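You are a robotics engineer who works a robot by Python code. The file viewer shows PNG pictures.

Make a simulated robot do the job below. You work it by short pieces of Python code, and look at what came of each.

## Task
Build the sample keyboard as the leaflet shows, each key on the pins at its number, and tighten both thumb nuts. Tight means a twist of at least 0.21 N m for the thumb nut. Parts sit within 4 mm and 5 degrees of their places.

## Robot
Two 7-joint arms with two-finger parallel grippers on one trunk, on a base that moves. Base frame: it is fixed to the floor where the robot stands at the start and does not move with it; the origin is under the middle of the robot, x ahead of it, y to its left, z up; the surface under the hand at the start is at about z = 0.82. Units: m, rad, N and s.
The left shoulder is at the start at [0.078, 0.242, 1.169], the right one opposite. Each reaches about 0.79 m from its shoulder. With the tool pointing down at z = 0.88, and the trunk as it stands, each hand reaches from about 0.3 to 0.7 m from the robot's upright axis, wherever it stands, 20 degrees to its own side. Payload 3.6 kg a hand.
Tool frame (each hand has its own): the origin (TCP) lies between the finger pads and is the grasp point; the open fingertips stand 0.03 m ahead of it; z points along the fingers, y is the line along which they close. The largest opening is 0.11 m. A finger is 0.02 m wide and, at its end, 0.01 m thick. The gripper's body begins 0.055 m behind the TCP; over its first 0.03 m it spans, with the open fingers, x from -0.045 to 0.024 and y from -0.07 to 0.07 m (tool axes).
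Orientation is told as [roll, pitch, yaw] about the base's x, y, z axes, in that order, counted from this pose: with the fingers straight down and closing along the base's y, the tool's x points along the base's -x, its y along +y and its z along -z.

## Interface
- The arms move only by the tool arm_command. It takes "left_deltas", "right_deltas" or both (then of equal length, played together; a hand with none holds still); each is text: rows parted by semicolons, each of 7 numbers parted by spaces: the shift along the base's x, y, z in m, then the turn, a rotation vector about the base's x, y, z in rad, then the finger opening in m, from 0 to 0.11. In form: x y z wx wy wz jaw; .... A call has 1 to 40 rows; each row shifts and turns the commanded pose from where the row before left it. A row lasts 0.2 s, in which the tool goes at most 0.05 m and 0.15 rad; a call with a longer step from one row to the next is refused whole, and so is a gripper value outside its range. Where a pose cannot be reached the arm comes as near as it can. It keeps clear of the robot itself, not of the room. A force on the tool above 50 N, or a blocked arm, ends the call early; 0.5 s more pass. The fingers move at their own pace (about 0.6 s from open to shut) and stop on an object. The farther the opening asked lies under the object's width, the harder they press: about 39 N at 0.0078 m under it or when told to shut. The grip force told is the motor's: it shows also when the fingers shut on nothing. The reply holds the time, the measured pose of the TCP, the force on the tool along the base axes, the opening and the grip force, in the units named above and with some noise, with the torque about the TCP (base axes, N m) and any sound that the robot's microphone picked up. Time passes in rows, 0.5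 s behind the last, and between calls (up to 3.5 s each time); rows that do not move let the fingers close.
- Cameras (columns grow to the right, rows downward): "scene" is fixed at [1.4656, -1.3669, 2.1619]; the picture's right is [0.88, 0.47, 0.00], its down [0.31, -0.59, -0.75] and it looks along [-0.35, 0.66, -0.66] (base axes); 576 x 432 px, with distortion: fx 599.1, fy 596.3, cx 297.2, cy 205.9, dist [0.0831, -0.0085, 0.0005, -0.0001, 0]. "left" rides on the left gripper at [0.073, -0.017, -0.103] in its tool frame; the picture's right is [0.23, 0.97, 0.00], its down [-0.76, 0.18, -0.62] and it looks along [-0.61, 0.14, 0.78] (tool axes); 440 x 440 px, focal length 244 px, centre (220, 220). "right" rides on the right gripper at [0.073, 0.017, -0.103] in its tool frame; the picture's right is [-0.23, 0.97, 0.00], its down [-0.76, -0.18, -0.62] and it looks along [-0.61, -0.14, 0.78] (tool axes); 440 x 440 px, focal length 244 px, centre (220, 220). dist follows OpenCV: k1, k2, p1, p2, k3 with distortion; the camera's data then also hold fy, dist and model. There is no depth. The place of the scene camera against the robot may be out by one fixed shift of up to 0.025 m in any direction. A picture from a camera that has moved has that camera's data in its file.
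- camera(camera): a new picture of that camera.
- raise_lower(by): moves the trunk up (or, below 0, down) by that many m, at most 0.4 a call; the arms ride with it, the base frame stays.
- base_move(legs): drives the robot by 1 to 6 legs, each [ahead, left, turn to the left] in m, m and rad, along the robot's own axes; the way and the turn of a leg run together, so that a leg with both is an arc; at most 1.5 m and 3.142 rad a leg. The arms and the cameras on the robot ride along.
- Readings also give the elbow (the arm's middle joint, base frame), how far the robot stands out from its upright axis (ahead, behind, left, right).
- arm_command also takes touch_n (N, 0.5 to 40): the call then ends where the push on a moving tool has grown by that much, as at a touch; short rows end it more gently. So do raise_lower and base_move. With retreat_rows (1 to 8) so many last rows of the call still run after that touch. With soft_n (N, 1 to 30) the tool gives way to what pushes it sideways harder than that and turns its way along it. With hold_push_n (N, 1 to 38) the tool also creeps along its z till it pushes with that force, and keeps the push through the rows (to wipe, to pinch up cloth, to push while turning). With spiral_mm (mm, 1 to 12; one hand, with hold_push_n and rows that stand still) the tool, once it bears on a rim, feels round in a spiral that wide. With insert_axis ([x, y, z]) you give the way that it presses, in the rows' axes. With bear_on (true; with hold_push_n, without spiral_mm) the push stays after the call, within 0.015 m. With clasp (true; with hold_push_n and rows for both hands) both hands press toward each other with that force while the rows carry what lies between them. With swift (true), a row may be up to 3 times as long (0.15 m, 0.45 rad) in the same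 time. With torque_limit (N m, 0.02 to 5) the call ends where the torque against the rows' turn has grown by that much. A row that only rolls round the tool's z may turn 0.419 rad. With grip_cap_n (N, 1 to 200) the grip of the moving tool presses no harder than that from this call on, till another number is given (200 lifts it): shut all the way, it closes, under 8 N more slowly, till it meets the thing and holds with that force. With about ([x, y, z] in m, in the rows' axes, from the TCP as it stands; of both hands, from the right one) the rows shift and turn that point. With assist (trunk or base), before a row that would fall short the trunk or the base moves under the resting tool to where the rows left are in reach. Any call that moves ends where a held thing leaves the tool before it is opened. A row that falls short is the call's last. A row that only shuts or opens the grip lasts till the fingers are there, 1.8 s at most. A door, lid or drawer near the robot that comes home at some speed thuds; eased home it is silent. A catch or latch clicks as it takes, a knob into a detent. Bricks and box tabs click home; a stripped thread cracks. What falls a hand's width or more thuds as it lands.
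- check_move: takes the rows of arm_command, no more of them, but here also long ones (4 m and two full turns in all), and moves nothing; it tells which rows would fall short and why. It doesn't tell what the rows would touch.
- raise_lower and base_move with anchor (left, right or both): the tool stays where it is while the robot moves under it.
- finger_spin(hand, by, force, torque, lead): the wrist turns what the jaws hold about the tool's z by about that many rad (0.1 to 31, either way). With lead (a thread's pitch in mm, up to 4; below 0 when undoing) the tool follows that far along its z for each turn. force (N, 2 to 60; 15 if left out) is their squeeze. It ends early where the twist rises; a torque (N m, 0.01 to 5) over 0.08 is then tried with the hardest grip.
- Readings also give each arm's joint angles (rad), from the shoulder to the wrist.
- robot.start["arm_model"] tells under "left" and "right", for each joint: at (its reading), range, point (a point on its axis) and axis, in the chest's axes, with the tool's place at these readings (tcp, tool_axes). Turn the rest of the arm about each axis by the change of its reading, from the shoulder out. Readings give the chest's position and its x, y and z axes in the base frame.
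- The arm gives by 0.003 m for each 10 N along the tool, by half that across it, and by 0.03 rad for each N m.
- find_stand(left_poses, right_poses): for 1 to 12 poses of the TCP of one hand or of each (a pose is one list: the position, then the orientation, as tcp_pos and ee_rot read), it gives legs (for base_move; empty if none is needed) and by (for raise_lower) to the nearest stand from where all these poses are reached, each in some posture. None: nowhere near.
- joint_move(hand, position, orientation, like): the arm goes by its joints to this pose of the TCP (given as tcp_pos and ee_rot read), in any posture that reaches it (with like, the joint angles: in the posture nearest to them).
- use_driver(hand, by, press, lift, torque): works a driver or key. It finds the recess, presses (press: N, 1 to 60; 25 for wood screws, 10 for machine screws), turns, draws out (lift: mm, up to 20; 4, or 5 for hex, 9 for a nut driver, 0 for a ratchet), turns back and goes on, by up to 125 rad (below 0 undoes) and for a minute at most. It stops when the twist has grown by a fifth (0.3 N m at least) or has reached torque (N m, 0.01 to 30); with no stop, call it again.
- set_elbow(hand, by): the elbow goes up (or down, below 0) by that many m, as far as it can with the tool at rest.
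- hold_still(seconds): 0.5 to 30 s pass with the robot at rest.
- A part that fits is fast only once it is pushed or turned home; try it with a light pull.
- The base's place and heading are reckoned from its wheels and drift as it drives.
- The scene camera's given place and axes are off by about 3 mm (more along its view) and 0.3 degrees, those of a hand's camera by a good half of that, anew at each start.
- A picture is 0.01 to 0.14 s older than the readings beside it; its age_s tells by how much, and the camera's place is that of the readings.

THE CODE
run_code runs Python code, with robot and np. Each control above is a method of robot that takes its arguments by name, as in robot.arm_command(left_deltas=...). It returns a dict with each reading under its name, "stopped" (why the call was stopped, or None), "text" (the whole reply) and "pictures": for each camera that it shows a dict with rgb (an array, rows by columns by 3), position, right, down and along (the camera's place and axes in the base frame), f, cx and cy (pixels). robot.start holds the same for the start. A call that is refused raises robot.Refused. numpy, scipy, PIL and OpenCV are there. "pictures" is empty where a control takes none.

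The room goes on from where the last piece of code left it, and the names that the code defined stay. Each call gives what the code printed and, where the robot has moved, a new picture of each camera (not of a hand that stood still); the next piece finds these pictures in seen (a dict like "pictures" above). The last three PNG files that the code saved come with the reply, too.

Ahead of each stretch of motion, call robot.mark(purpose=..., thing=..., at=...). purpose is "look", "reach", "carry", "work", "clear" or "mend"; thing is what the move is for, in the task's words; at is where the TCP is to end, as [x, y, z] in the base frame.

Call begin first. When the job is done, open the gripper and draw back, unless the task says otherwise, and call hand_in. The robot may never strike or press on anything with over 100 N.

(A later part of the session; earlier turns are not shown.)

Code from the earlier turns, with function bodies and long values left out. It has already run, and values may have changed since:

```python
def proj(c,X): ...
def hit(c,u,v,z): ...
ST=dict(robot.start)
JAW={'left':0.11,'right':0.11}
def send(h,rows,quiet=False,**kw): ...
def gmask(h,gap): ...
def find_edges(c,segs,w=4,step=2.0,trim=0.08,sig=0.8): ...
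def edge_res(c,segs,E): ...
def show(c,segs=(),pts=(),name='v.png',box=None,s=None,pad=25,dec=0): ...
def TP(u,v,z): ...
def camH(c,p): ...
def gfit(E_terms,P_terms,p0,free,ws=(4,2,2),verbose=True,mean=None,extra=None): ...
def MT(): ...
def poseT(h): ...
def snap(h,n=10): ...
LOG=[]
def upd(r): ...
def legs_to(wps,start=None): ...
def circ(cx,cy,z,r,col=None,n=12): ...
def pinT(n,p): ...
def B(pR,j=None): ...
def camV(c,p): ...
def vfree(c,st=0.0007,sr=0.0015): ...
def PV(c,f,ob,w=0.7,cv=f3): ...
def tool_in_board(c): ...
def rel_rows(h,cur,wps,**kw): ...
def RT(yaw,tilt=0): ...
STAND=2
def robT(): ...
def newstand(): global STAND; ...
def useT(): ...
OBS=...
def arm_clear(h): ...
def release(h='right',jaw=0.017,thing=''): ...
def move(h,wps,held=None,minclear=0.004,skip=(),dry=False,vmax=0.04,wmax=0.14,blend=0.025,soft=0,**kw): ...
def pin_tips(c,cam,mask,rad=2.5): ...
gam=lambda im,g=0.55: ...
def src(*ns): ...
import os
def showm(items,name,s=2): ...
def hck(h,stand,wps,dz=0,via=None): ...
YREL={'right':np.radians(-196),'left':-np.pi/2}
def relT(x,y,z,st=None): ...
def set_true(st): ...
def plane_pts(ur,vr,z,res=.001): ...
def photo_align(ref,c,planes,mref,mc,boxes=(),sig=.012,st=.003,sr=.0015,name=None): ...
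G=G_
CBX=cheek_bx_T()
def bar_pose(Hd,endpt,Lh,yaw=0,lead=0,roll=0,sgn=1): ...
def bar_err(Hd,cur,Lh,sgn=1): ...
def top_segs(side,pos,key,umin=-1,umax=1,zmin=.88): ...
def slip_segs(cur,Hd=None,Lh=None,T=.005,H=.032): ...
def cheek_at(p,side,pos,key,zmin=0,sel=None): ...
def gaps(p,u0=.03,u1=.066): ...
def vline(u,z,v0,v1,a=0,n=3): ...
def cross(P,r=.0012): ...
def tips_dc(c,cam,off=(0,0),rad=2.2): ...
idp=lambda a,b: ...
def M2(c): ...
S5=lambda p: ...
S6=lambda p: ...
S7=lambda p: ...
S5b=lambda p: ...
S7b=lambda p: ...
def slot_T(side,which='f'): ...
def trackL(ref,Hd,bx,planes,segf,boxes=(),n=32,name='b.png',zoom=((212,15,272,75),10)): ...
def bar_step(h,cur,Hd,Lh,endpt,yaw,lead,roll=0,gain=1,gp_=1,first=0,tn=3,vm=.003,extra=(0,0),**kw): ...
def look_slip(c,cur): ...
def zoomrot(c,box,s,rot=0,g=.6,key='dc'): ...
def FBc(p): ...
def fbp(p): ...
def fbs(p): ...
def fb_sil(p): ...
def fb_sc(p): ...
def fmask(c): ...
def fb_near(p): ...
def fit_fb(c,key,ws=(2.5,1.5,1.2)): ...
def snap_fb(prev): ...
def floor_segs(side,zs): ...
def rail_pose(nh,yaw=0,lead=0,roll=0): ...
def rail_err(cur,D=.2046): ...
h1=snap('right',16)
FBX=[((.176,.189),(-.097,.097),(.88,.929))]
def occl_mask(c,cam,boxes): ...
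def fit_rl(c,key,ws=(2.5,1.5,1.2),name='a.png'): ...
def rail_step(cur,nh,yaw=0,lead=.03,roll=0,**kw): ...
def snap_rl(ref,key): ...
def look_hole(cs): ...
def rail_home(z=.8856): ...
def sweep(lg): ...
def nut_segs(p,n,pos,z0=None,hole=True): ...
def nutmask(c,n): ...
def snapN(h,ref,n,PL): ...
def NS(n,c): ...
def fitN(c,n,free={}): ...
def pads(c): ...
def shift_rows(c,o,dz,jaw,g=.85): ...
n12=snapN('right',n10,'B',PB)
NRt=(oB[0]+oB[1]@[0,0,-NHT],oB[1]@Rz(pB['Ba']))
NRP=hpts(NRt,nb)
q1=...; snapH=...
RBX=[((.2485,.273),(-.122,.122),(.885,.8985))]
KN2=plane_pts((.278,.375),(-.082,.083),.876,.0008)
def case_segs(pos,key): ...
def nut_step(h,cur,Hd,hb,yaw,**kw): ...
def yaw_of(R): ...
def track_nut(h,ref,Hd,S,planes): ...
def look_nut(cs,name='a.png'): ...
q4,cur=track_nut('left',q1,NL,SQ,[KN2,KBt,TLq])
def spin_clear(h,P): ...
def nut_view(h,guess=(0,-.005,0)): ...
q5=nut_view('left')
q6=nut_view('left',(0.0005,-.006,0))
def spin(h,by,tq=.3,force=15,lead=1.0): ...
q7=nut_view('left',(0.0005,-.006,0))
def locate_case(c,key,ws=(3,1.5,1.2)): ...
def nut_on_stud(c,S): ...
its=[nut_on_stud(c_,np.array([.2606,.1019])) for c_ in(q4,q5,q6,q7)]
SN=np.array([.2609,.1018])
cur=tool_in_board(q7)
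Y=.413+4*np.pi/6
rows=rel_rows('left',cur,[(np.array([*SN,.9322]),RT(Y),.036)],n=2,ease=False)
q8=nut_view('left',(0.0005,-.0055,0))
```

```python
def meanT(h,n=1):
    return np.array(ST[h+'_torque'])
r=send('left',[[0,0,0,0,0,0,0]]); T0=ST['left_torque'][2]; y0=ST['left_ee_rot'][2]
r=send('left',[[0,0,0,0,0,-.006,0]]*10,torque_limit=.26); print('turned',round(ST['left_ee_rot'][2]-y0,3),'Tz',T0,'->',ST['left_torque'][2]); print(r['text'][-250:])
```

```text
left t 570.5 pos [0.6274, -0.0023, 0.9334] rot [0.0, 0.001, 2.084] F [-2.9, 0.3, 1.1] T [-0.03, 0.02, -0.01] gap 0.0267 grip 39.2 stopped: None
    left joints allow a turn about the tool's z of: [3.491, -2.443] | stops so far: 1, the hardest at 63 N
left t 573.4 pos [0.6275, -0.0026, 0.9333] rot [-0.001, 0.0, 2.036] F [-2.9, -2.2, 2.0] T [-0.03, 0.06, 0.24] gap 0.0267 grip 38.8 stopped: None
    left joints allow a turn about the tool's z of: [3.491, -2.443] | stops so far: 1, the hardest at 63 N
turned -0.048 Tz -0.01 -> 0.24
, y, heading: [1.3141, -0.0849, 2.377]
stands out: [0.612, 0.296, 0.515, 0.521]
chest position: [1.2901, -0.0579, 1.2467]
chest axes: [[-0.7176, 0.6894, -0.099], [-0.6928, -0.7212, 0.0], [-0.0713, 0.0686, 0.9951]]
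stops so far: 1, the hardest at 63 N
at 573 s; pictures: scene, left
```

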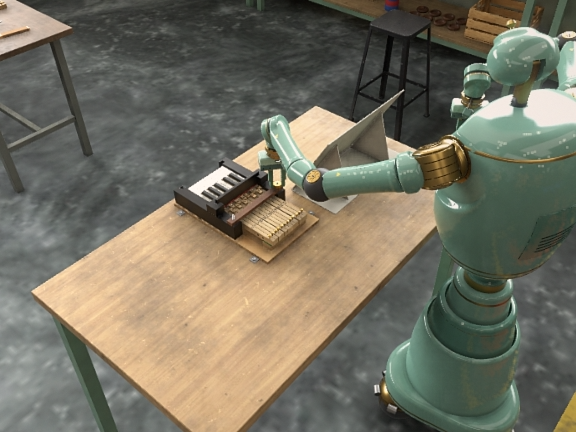

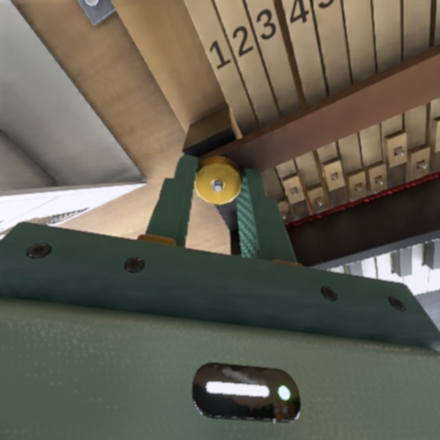

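```python
q9=nut_view('left',(0.0005,-.0055,0)); G['V%drz'%q9['id']]=.007; locate_case(q9,'q7'); i9=nut_on_stud(q9,SN)
r=send('left',[[0,0,0,0,0,-.005,0]]*6,torque_limit=.07); print('turned',round(ST['left_ee_rot'][2]-y0,3),'Tz',ST['left_torque'][2])
q10=nut_view('left',(0.0005,-.0055,0)); G['V%drz'%q10['id']]=.007; locate_case(q10,'q7'); showm([i9,nut_on_stud(q10,SN)],'a.png'); os.remove('_t.png')
```

```text
view 194
V194tx 0.41±0.64, V194ty -5.02±0.86, V194tz 0.27±0.70, V194rx 4.28±4.00, V194ry -0.58±4.58, V194rz 11.17±2.88
  n/med: [(35, 0.14), (14, 0.28)]
194 res 0.16 top by size [260.56 101.74 911.06] top on stud axis z 911.53 angle 0.403 tool [261.  101.7 932.5] [0. 3.]
left t 574.7 pos [0.6276, -0.0028, 0.9333] rot [-0.002, 0.0, 2.007] F [0.3, 2.8, 1.8] T [-0.04, 0.08, 0.17] gap 0.0266 grip 39.2 stopped: None
    left joints allow a turn about the tool's z of: [3.316, -2.618] | stops so far: 1, the hardest at 63 N
turned -0.077 Tz 0.17
view 195
V195tx -0.23±0.66, V195ty -4.67±0.88, V195tz -0.23±0.71, V195rx 1.42±4.21, V195ry 0.42±4.63, V195rz 8.10±3.38
  n/med: [(35, 0.11), (10, 0.15)]
195 res 0.2 top by size [260.66 102.11 911.17] top on stud axis z 911.78 angle 0.382 tool [261.3 102.  932.5] [-0.  2.]
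at 575 s; pictures: scene, a.png
```

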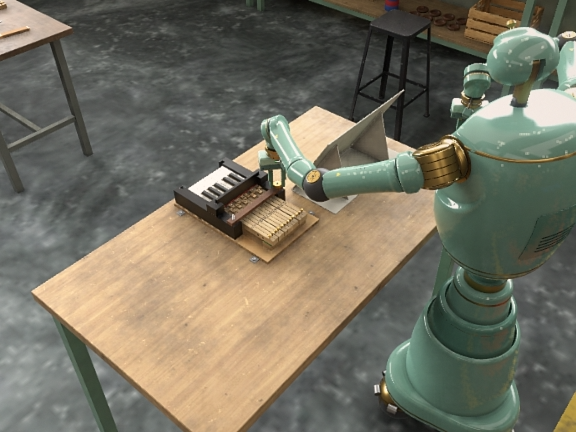

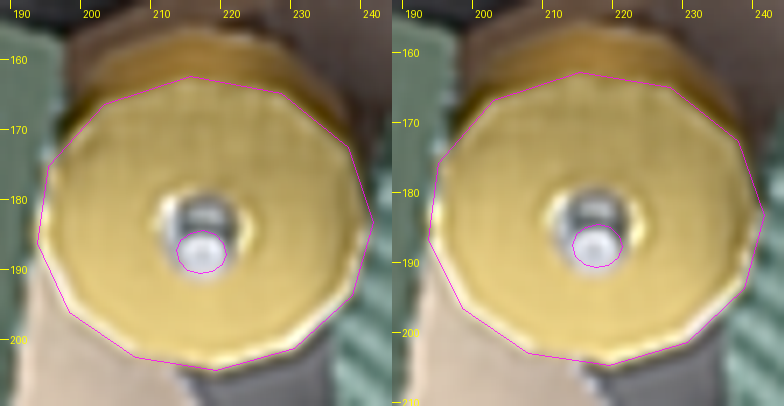

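```python
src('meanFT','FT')
def Tz(h,n=24):
    v=[]
    for i in range(n):
        q=robot.camera(camera=h); v.append(q.get(h+'_torque',[np.nan]*3)[2])
    return round(float(np.mean(v)),3),round(float(np.std(v)),3)
print(Tz('left'))
r=send('left',[[0,0,0,0,0,-.015,0]]*14,torque_limit=.14); print('turned',round(ST['left_ee_rot'][2]-y0,3),'Tz',ST['left_torque'][2],Tz('left'))
```

```text
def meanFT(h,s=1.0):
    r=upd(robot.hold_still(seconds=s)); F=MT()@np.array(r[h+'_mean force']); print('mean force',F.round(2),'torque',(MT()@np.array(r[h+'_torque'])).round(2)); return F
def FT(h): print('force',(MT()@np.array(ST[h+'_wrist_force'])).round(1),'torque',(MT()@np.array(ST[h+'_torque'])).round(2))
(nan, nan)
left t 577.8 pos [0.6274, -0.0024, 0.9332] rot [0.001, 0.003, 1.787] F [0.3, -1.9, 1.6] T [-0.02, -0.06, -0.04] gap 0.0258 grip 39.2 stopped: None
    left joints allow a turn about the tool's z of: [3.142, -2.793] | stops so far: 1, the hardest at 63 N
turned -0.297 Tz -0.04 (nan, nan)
at 578 s; pictures: scene, left
```

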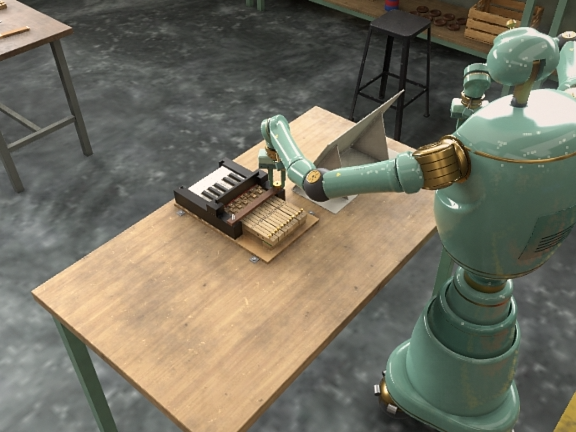

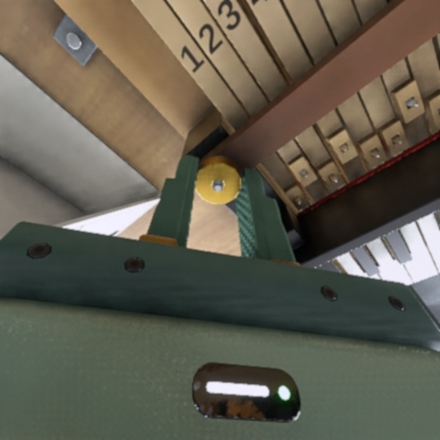

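```python
q11=nut_view('left',(0.0005,-.0055,0)); G['V%drz'%q11['id']]=.007; locate_case(q11,'q11'); showm([nut_on_stud(q10,SN),nut_on_stud(q11,SN)],'a.png'); os.remove('_t.png'); look_nut([q8,q11],'b.png')
print(yaw_of(tool_in_board(q8)[1]),yaw_of(tool_in_board(q9)[1]),yaw_of(tool_in_board(q10)[1]),yaw_of(tool_in_board(q11)[1]))
print([k for l in LOG for k in l if 'sound' in k or 'hear' in k][:5], set(k for l in LOG for k in l))
```

```text
view 196
V196tx 0.38±0.67, V196ty -5.20±0.87, V196tz -0.22±0.74, V196rx 0.69±4.29, V196ry -0.35±4.62, V196rz 8.51±3.24
  n/med: [(11, 0.09), (14, 0.1)]
195 res 0.2 top by size [260.66 102.11 911.17] top on stud axis z 911.78 angle 0.382 tool [261.3 102.  932.5] [-0.  2.]
196 res 0.21 top by size [259.91 102.18 908.88] top on stud axis z 910.6 angle 0.412 tool [260.9 101.9 931.5] [ 2. -1.]
2.513439462185187 2.4601067903814613 2.4285460134005477 2.2086418583101537
[] {'right_elbow', 'chest axes', 'stopped in row 6 (right hand)', 'right_mean force', 'stopped in row 7 (left hand)', 'stopped in row 5 (left hand)', 'right_tcp_pos', 'right_finger_force', 'chest position', 'time_s', 'right_finger_gap', 'robot x, y, heading', 'trunk travel left (down, up)', 'left_tcp_pos', 'right_torque', 'stands out', "left joints allow a turn about the tool's z of", 'text', 'cut short', 'stopped in row 3 (right hand)', 'left_mean force', 'stops so far', 'left_ee_rot', "right joints allow a turn about the tool's z of", 'stopped in row 4 (right hand)', 'stopped', 'left_elbow', 'stopped in row 4 (left hand)', 'strokes', 'right_joint angles', 'fingers rolled', 'left_torque', 'left_joint angles', 'left_finger_gap', 'left_finger_force', 'left_wrist_force', 'stopped in row 9 (right hand)', 'stopped in row 3 (left hand)', 'stopped in row 5 (right hand)', 'stopped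 in row 6 (left hand)', 'right_ee_rot', 'right_wrist_force', 'stopped in row 9 (left hand)'}
at 578 s; pictures: a.png, b.png
```

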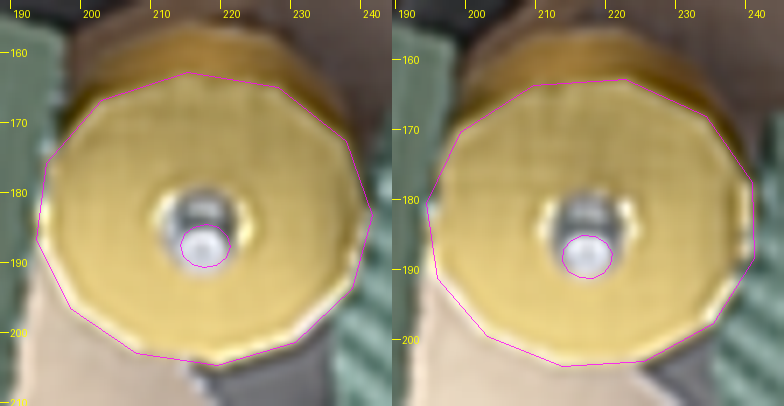

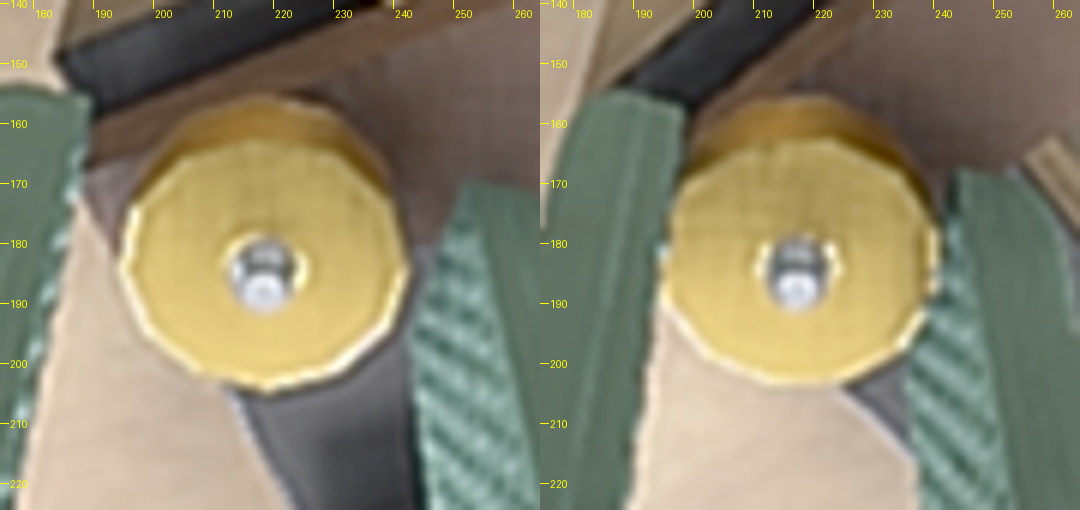

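```python
r=send('left',[[0,0,0,0,0,-.05,0]]*7,torque_limit=.34); print('turned',round(ST['left_ee_rot'][2]-y0,3),'Tz',ST['left_torque'][2])
q12=nut_view('left',(0.0005,-.0055,0)); G['V%drz'%q12['id']]=.007; locate_case(q12,'q12'); showm([nut_on_stud(q11,SN),nut_on_stud(q12,SN)],'a.png'); os.remove('_t.png'); print(yaw_of(tool_in_board(q12)[1]))
```

```text
left t 579.0 pos [0.6275, -0.0025, 0.9331] rot [0.001, -0.004, 1.643] F [-0.3, -0.9, 1.1] T [0.0, 0.02, -0.3] gap 0.025 grip 38.7 stopped: stopped in row 5 (left hand): the torque grew by the amount asked; the commanded pose is now the measured one
    left joints allow a turn about the tool's z of: [2.967, -2.967] | stops so far: 1, the hardest at 63 N | stopped in row 5 (left hand): the torque grew by the amount asked; the commanded pose is now the measured one
turned -0.441 Tz -0.3
view 197
V197tx 1.39±0.67, V197ty -4.92±0.67, V197tz 0.90±0.57, V197rx 0.63±3.68, V197ry 1.37±4.50, V197rz 4.94±2.28
  n/med: [(52, 0.16), (14, 0.22)]
196 res 0.21 top by size [259.91 102.18 908.88] top on stud axis z 910.6 angle 0.412 tool [260.9 101.9 931.5] [ 2. -1.]
197 res 0.31 top by size [258.16 104.38 904.28] top on stud axis z 910.66 angle 0.357 tool [261.3 102.2 932.1] [-3.  4.]
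2.060824333505339
at 579 s; pictures: scene, left, a.png
```

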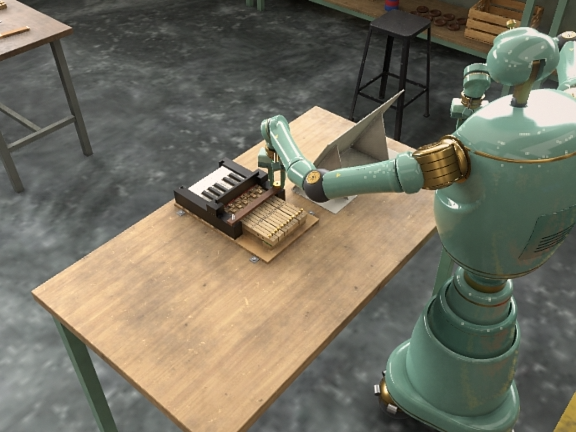

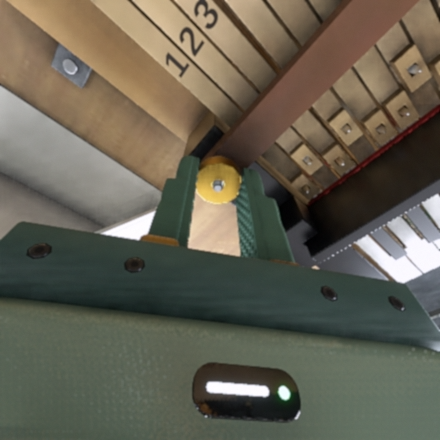

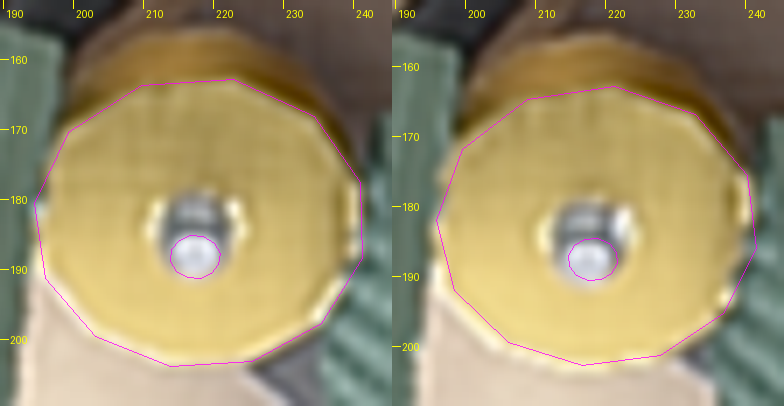

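```python
release('left',jaw=.04,thing='left thumb nut'); print(ST['left_torque'])
q13=nut_view('left',(0.0005,-.0055,0)); G['V%drz'%q13['id']]=.007; locate_case(q13,'q12'); showm([nut_on_stud(q8,SN),nut_on_stud(q13,SN)],'a.png'); os.remove('_t.png'); print(yaw_of(tool_in_board(q13)[1]))
```

```text
gap 0.04 F [0.2, -0.2, 0.3]
[-0.01, -0.01, 0.0]
view 198
V198tx 0.95±0.70, V198ty -4.50±0.78, V198tz 0.60±0.75, V198rx 1.49±4.31, V198ry -0.55±4.65, V198rz 7.21±2.85
  n/med: [(28, 0.11), (8, 0.19)]
193 res 0.19 top by size [260.89 102.09 911.58] top on stud axis z 911.79 angle 0.415 tool [261.1 102.7 932.2] [2. 1.]
198 res 0.25 top by size [261.14 101.85 911.92] top on stud axis z 911.72 angle 0.361 tool [261.5 102.4 932.7] [-1.  4.]
2.071039630680331
at 580 s; pictures: scene, left, a.png
```

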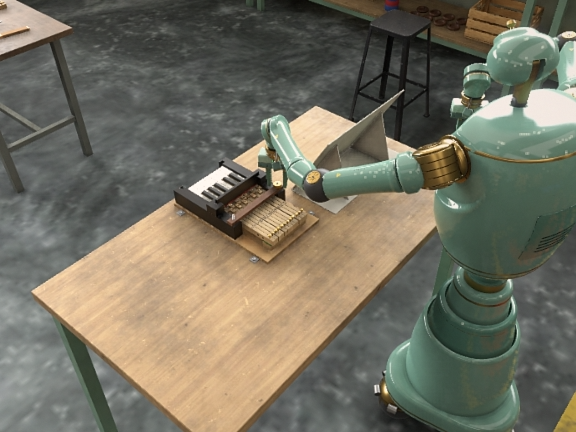

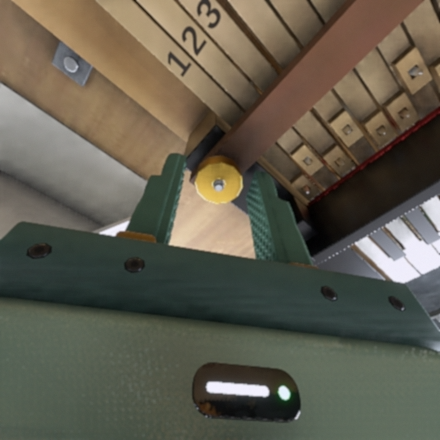

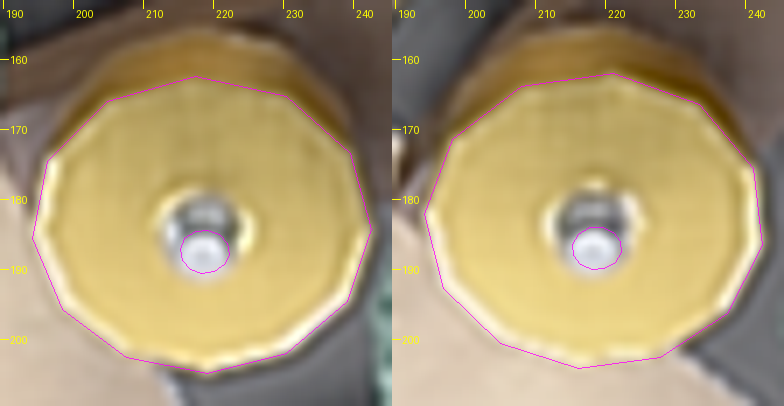

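```python
import re
print([(l['time_s'],m) for l in LOG for m in re.findall(r'.{0,30}(?:crack|click|thud|sound|heard).{0,40}',l.get('text',''))][-8:])
OBS['nutL']=({'u':.2608,'v':.102,'a':0},(-.015,.015),(-.015,.015),(.89,.915))
pl,Rl=poseT('left'); st=robT()
wl=[B((pl+[0,0,.05],Rl),.04),B(((.33,.06,1.02),RT(2.07)),.04),B((relT(.36,.37,1.05),RT(2.07)),.04)]
robot.mark(purpose='clear',thing='left thumb nut',at=TP(*relT(.36,.37,1.05)).tolist())
r=move('left',wl,skip=('nutL','studL','rail'))
st=robT(); set_true((st[0],st[1]-.001,st[2]+.007)); print(robT())
F2=(.93,-.25,np.pi+.35); lg=legs_to([(.94,.03,np.pi),F2]); print(np.round(lg,3)); sweep(lg)
YREL['right']=-.68; print(hck('right',F2,[((.2608,-.1023,1.0),F2[2]-.9,0),((.2608,-.1023,.925),F2[2]-.9,0)]))
```

```text
[]
8 rows: every row is in reach
clear(mm,row): {'hand-leaf': (45, 1), 'hand-pins': (38, 1), 'hand-keys': (33, 1), 'hand-CL': (36, 1), 'hand-CLb': (26, 1), 'hand-fall': (35, 1)}
left t 581.7 pos [0.7977, -0.1023, 1.0504] rot [0.003, 0.0, 1.662] F [0.8, 0.0, 0.0] T [0.0, 0.03, 0.01] gap 0.04 grip 0.1 stopped: None
    left joints allow a turn about the tool's z of: [4.189, -2.269] | stops so far: 1, the hardest at 63 N
elbow [ 0.62 -0.16  1.21] arm axis to leaflet 0.193 q [0.956, 1.382, -0.808, 2.175, 2.204, -2.08, 0.731]
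[0.92401278 0.30410985 2.79196032]
[[-0.064  0.269  0.35 ]
 [ 0.059  0.275  0.35 ]]
end [ 0.93  -0.25   3.492] leaflet 0.094 legs 0.412 table edge 0.197
ok
at 582 s; pictures: scene, left
```

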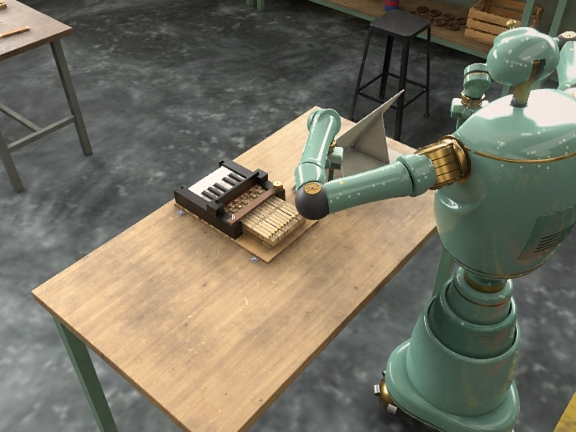

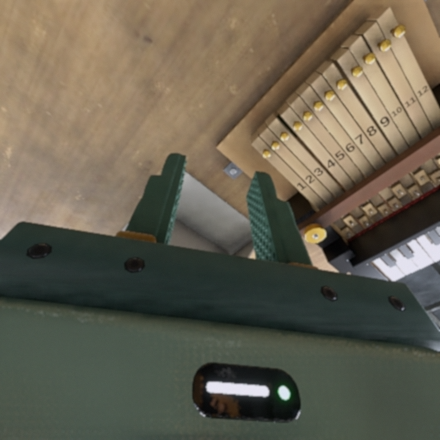

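```python
F2=(.935,-.25,np.pi+.35); lg=legs_to([(.955,.03,np.pi),F2]); sweep(lg)
robot.mark(purpose='carry',thing='right thumb nut',at=TP(.2608,-.1023,.937).tolist())
r=upd(robot.base_move(legs=lg)); print(r['stopped'],r['time_s']); newstand(); useT(); print(robT(),STAND)
w1=snapH('right',NRt); w2=snap('left',12); print(poseT('right')[0],poseT('left')[0])
BO=[(np.array(a_),np.array(b_)) for a_,b_ in zip([(.2,-G['W'],G['zb']),(G['L'],-G['W'],G['zb']),(G['L'],G['W'],G['zb'])],[(G['L'],-G['W'],G['zb']),(G['L'],G['W'],G['zb']),(.2,G['W'],G['zb'])])]
TE2=[(np.array([.722,v0,.819]),np.array([.722,v0+.05,.819])) for v0 in np.arange(-.63,.3,.05)]+[(np.array([u0,-.631,.819]),np.array([u0+.05,-.631,.819])) for u0 in np.arange(0,.7,.05)]
showm([(camV(w1,G),BO+TE2+rail_home(),(0,0,440,280),2),(camV(w2,G),BO+TE2,(0,0,440,280),2)],'a.png'); os.remove('_t.png')
```

```text
end [ 0.935 -0.25   3.492] leaflet 0.097 legs 0.413 table edge 0.201
None 586.1
[ 0.9289022  -0.24571687 -2.81322499] 12
view 199
force [ 0.6 -0.5 -0.3] torque [0.05 0.02 0.03]
view 200
[ 0.53145779 -0.19575889  1.02990002] [ 0.71077577 -0.71691831  1.04835175]
at 586 s; pictures: scene, right, left, a.png
```

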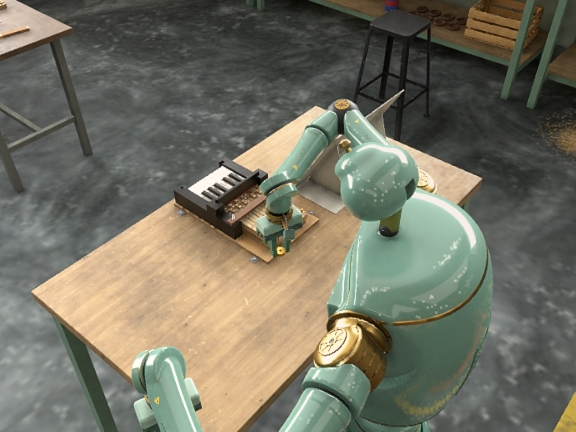

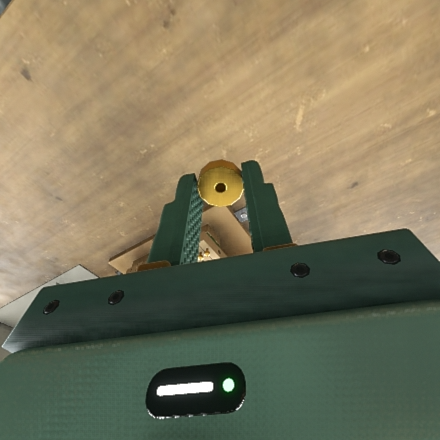

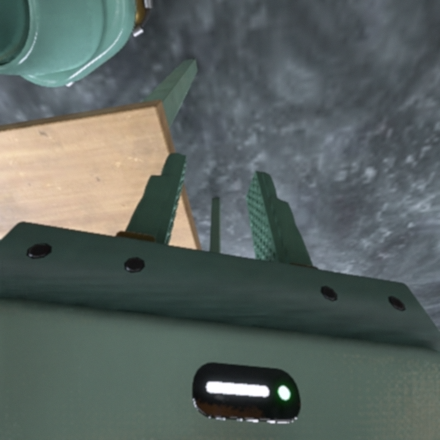

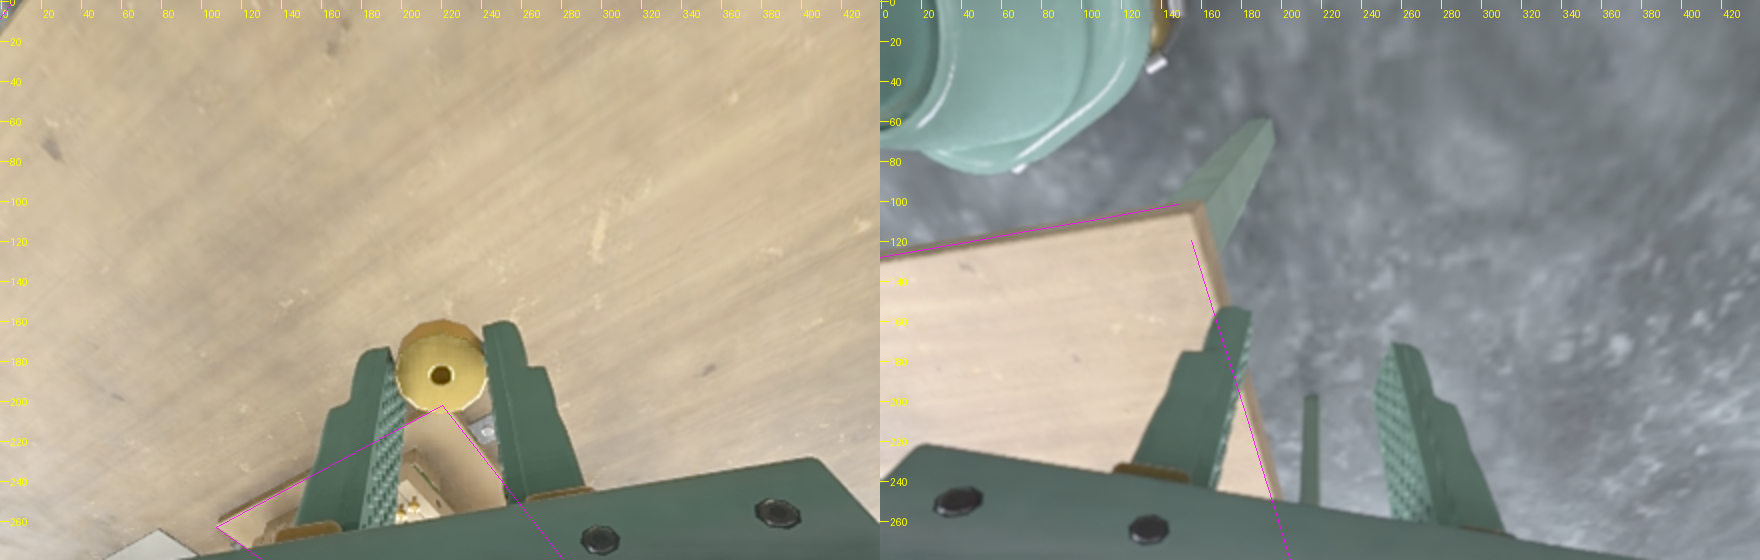

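```python
YR=2.8
r=move('right',[B(((.30,-.112,1.005),RT(YR)),0),B(((.2606,-.1025,.9935),RT(YR)),0)],held=NRP)
w3=snapH('right',NRt); a=camV(w3,G)
show({**a,'rgb':gam(w3['dc'],.6)},case_segs(a['position'],'w3')+rail_home()+circ(.2606,-.1025,.9147,.003),[pinT(i,G) for i in range(1,13)],name='a.png',box=(0,0,440,280),s=3)
```

```text
9 rows: every row is in reach
clear(mm,row): {'held-studR': (45, 9)}
right t 588.8 pos [0.5442, -0.1904, 0.993] rot [-0.002, 0.001, 2.386] F [-0.8, -0.5, -0.9] T [0.0, -0.02, 0.01] gap 0.0271 grip 38.9 stopped: None
    right joints allow a turn about the tool's z of: [5.76, -0.349] | stops so far: 1, the hardest at 63 N
elbow [0.5  0.05 1.25] arm axis to leaflet 0.23 q [1.73, 0.696, -1.927, 1.08, -1.84, 1.567, -2.587]
view 201
force [-0.5 -0.8 -0.9] torque [ 0.01 -0.02  0.01]
at 589 s; pictures: scene, right, a.png
```

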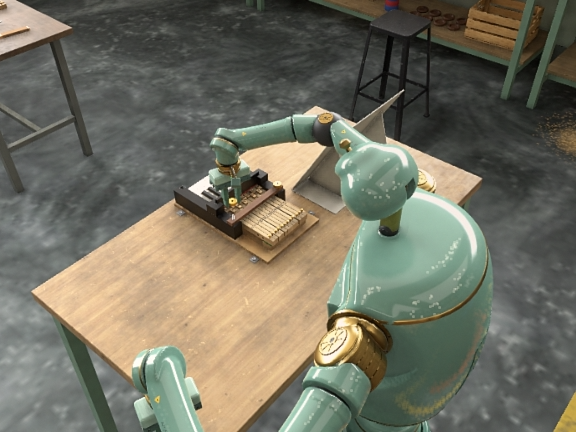

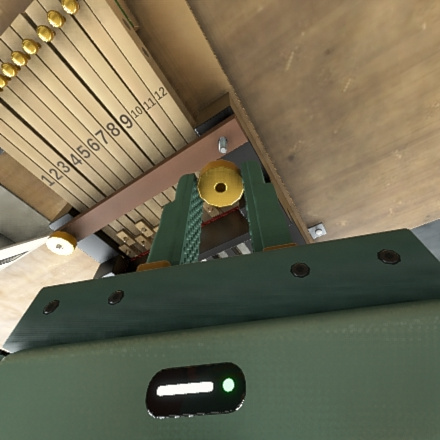

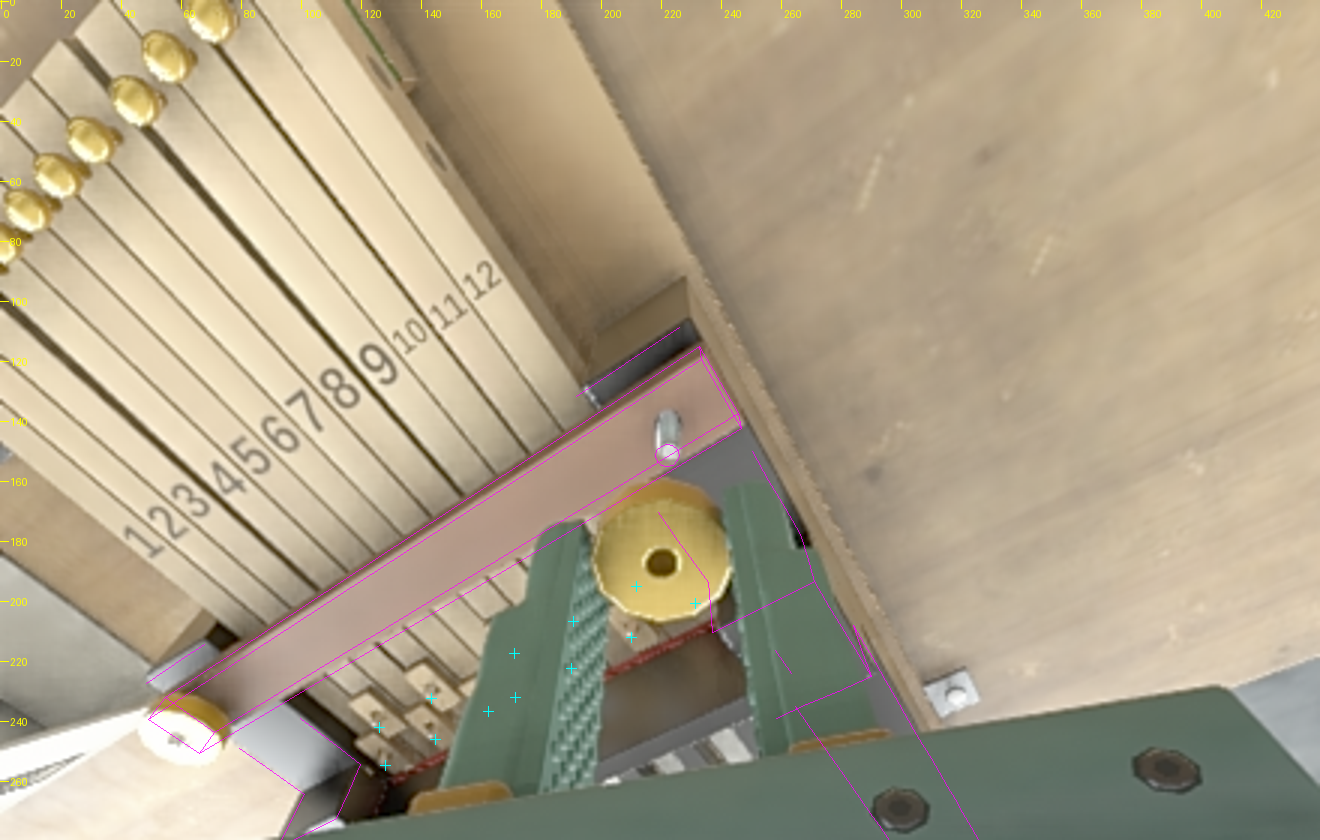

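```python
G['V%dtx'%w3['id']]=-.0015
G.update(photo_align(q1,w3,[KN2],q1['mask2'],w3['mask2'],CBX+FBX+RBX,st=.004,sr=.004)); ph={k:G[k] for k in vfree(w3)}
a=camV(w3,G); sg=case_segs(a['position'],'w3')+[(np.array([u0,-G['W'],G['zb']]),np.array([u0+.03,-G['W'],G['zb']])) for u0 in(.30,.33,.36)]
tp=pin_tips(w3,a,w3['mask2'],rad=2.5); fr=vfree(w3,.003,.005); cb={**w3,'mask':w3['mask2']}
p=gfit([(lambda p:camV(cb,p),lambda p:sg,.3)],[PV(w3,pinT,tp,.6,idp)] if tp else [],G,fr,ws=(2,1.5,1.2),mean={k:0 for k in fr})
showm([(a,[],(207,128,237,162),18),(a,circ(.2606,-.1025,.9147,.002,n=16)+circ(.2606,-.1025,.8976,.003,n=16),(207,128,237,162),18)],'a.png'); os.remove('_t.png')
showm([({**camH(c_,G),'flt':c_['flt']},[],(190,155,250,215),9) for c_ in(n12,w3)],'b.png'); os.remove('_t.png')
```

```text
photo [ 2.19  1.3  -1.05 -2.66 11.76  2.87] ± [0.2  0.07 0.15 0.44 0.75 0.53] n [16349] ncc [-0.26]
V201tx -1.45±0.95, V201ty 1.91±0.93, V201tz -1.84±1.03, V201rx 2.01±3.69, V201ry 0.02±4.57, V201rz 2.93±1.95
  n/med: [(89, 0.15), (4, 0.77)]
at 589 s; pictures: a.png, b.png
```

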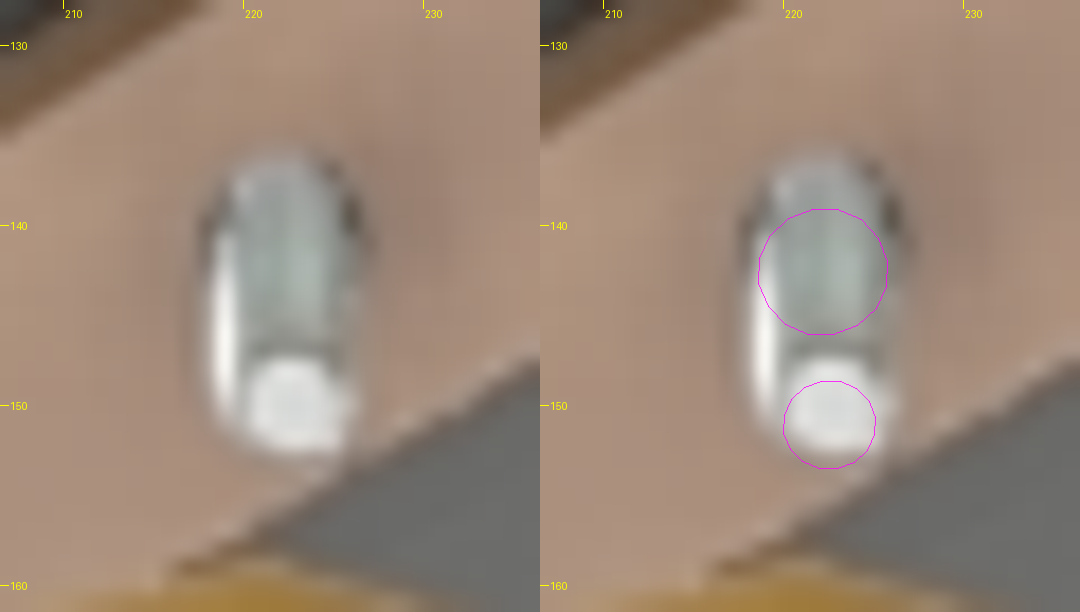

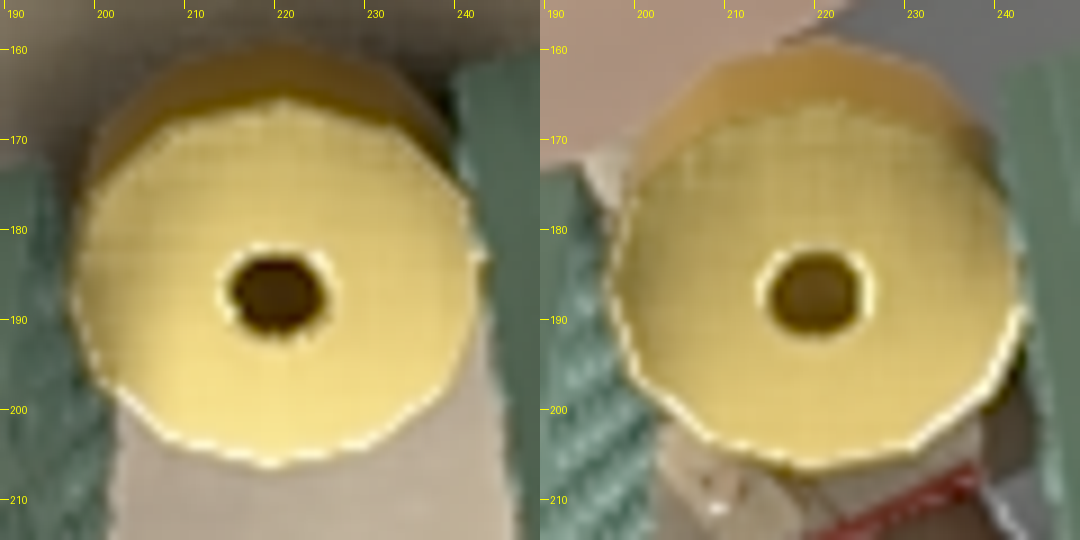

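```python
def rep(c,Hd,uv):
    a=camV(c,G); s_=hit(a,*uv,.9147); t_,R_=tool_in_board(c); print('stud',(s_*1000).round(2),'hole-stud',((t_+R_@Hd[0]-s_)*1000).round(2),'tool z',R_[:2,2].round(4)); return s_
G.update(p); rep(w3,NRt,(222.8,149.9)); pe={k:G[k] for k in vfree(w3)}
for ref in(q1,h1):
    G.update(pe); G.update(photo_align(ref,w3,[KN2],ref['mask2'],w3['mask2'],CBX+FBX+RBX,st=.004,sr=.004)); rep(w3,NRt,(222.8,149.9))
G.update(pe); a=camV(w3,G); show({**a,'rgb':gam(w3['dc'],.6)},sg+rail_home(),[pinT(i,G) for i in range(1,13)],name='a.png',box=(30,60,330,280),s=4)
```

```text
stud [ 260.35 -102.03  914.7 ] hole-stud [ 1.01  1.6  41.67] tool z [0.0001 0.0045]
photo [ 0.14  1.13 -2.    4.72  2.06  4.11] ± [0.2  0.09 0.2  0.64 0.77 0.51] n [16349] ncc [-0.2]
stud [ 261.49 -102.38  914.7 ] hole-stud [ 1.12  1.47 41.75] tool z [-0.002   0.0072]
photo [-1.98  2.29 -1.09 -0.29 -4.92  6.48] ± [0.13 0.03 0.07 0.18 0.4  0.3 ] n [20551] ncc [0.87]
stud [ 260.45 -102.22  914.7 ] hole-stud [ 0.92  1.63 42.  ] tool z [0.005  0.0022]
at 589 s; pictures: a.png
```

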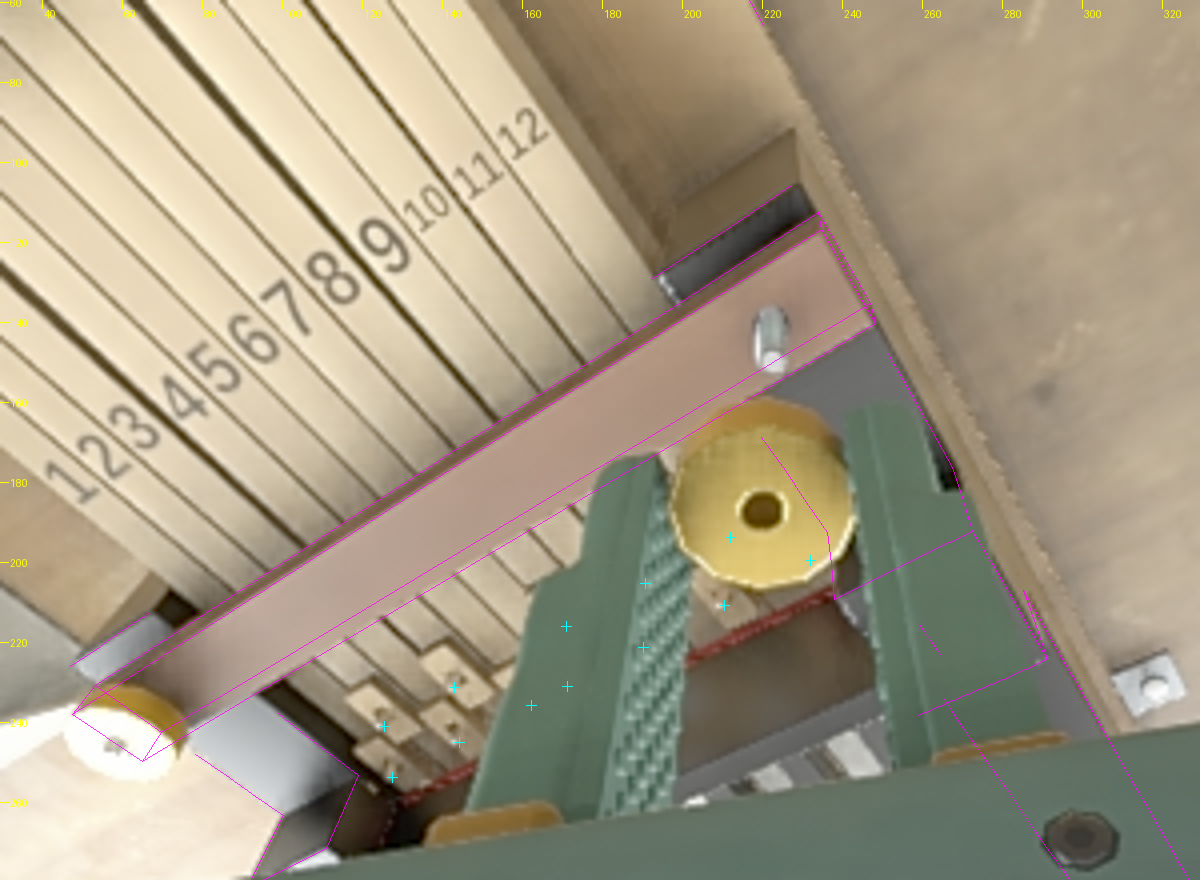

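```python
G.update(pe); SQ=rep(w3,NRt,(222.8,149.9)); cur=tool_in_board(w3); YR=yaw_of(cur[1])
R=RT(YR); w=(SQ+[0,0,.0045]-R@NRt[0],R)
rows=rel_rows('right',cur,[(w[0]+[0,0,.022],R,0)],n=1)+[[0,0,-.012,0,0,0,0],[0,0,-.007,0,0,0,0],[0,0,-.003,0,0,0,0]]
r=send('right',rows)
TRq=plane_pts((.14,.40),(-.30,-.14),G['zt'],.001)
w4,cur=track_nut('right',w3,NRt,SQ,[KN2,TRq])
```

```text
stud [ 260.35 -102.03  914.7 ] hole-stud [ 1.01  1.6  41.67] tool z [0.0001 0.0045]
right t 590.1 pos [0.5419, -0.1893, 0.9555] rot [0.005, -0.001, 2.387] F [1.3, 0.3, 0.0] T [0.03, 0.02, 0.0] gap 0.0271 grip 38.7 stopped: None
    right joints allow a turn about the tool's z of: [5.76, -0.349] | stops so far: 1, the hardest at 63 N
view 202
force [1.1 0.8 0. ] torque [0.02 0.03 0.  ]
photo [-4.4   2.91  1.74 -5.54 -4.06  0.52] ± [0.06 0.02 0.04 0.11 0.24 0.17] n [20200, 20367] ncc [0.99, 0.85]
hole off stud [-1.38  0.13  6.28] axis at stud top [-2.17  0.37] tool z [ 0.0012 -0.0075] TCP z 0.9558
at 590 s; pictures: scene, right
```

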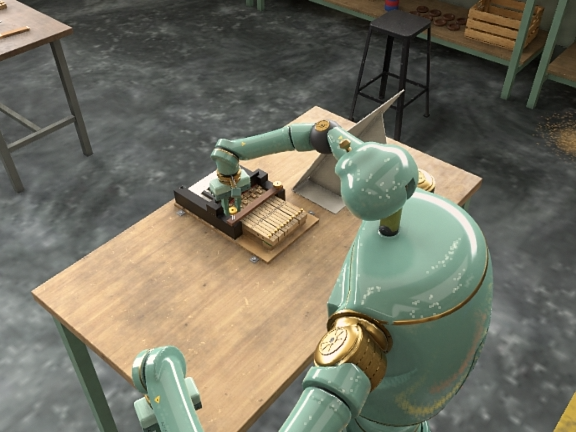

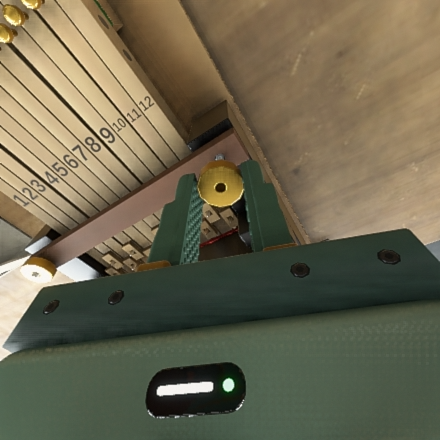

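```python
r=send('right',[[*(MT().T@[.0008,-.0001,-.002]),*(MT().T@[.003,0,0]),0],[0,0,-.002,0,0,0,0]])
w5,cur=track_nut('right',w3,NRt,SQ,[KN2,TRq])
a=camV(w5,G); showm([(a,circ(*SQ[:2],.8976,.003,n=16),(200,145,240,180),14)],'a.png'); os.remove('_t.png')
```

```text
right t 590.7 pos [0.5419, -0.1891, 0.9524] rot [0.005, -0.001, 2.387] F [-0.3, -0.6, -1.9] T [-0.01, -0.01, -0.01] gap 0.0271 grip 38.7 stopped: None
    right joints allow a turn about the tool's z of: [5.934, -0.349] | stops so far: 1, the hardest at 63 N
view 203
force [-0.  -0.7 -1.9] torque [-0.01 -0.01 -0.01]
photo [-1.87  2.11 -0.81  0.37 -1.45  1.45] ± [0.06 0.02 0.04 0.1  0.23 0.16] n [19620, 20027] ncc [0.99, 0.97]
hole off stud [-0.87 -0.24  1.  ] axis at stud top [-1.67  0.04] tool z [-0.0015 -0.0025] TCP z 0.9506
at 591 s; pictures: scene, right, a.png
```

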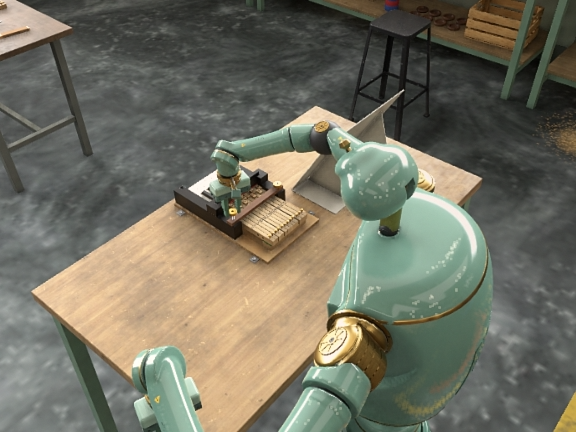

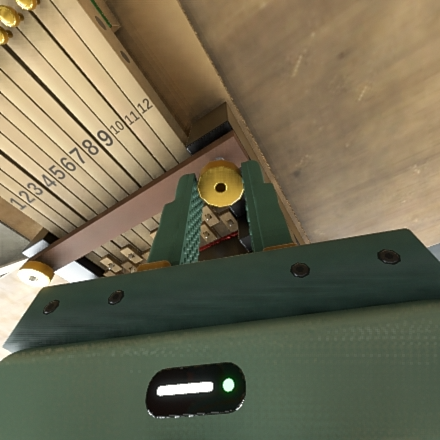

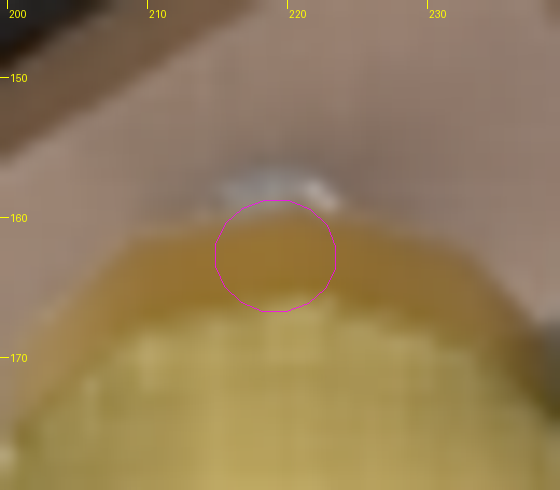

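```python
r=send('right',[[*(MT().T@[.0008,.0001,0]),0,0,0,0]]+[[0,0,-.001,0,0,0,0]]*8,touch_n=3.5)
w6,cur=track_nut('right',w3,NRt,SQ,[KN2,TRq]); look_nut([w5,w6])
```

```text
right t 593.1 pos [0.5424, -0.19, 0.9452] rot [0.003, -0.005, 2.388] F [-3.4, 2.5, -1.9] T [0.07, 0.08, 0.05] gap 0.0271 grip 38.8 stopped: stopped in row 9 (right hand): the force on the tool changed by as much as was asked; the commanded pose now lies on the row's line, as far along as the tool got
    right joints allow a turn about the tool's z of: [5.934, -0.349] | stops so far: 1, the hardest at 63 N | stopped in row 9 (right hand): the force on the tool changed by as much as was asked; the commanded pose now lies on the row's line, as far along as the tool got
view 204
force [-4.1  0.9 -1.9] torque [0.03 0.1  0.05]
photo [-1.86  2.29 -1.63  1.45 -2.69  2.24] ± [0.06 0.02 0.04 0.1  0.24 0.17] n [19038, 19576] ncc [0.99, 0.97]
hole off stud [-0.01  0.08 -6.22] axis at stud top [-0.79  0.37] tool z [-0.0033 -0.0009] TCP z 0.9433
at 593 s; pictures: scene, right, a.png
```

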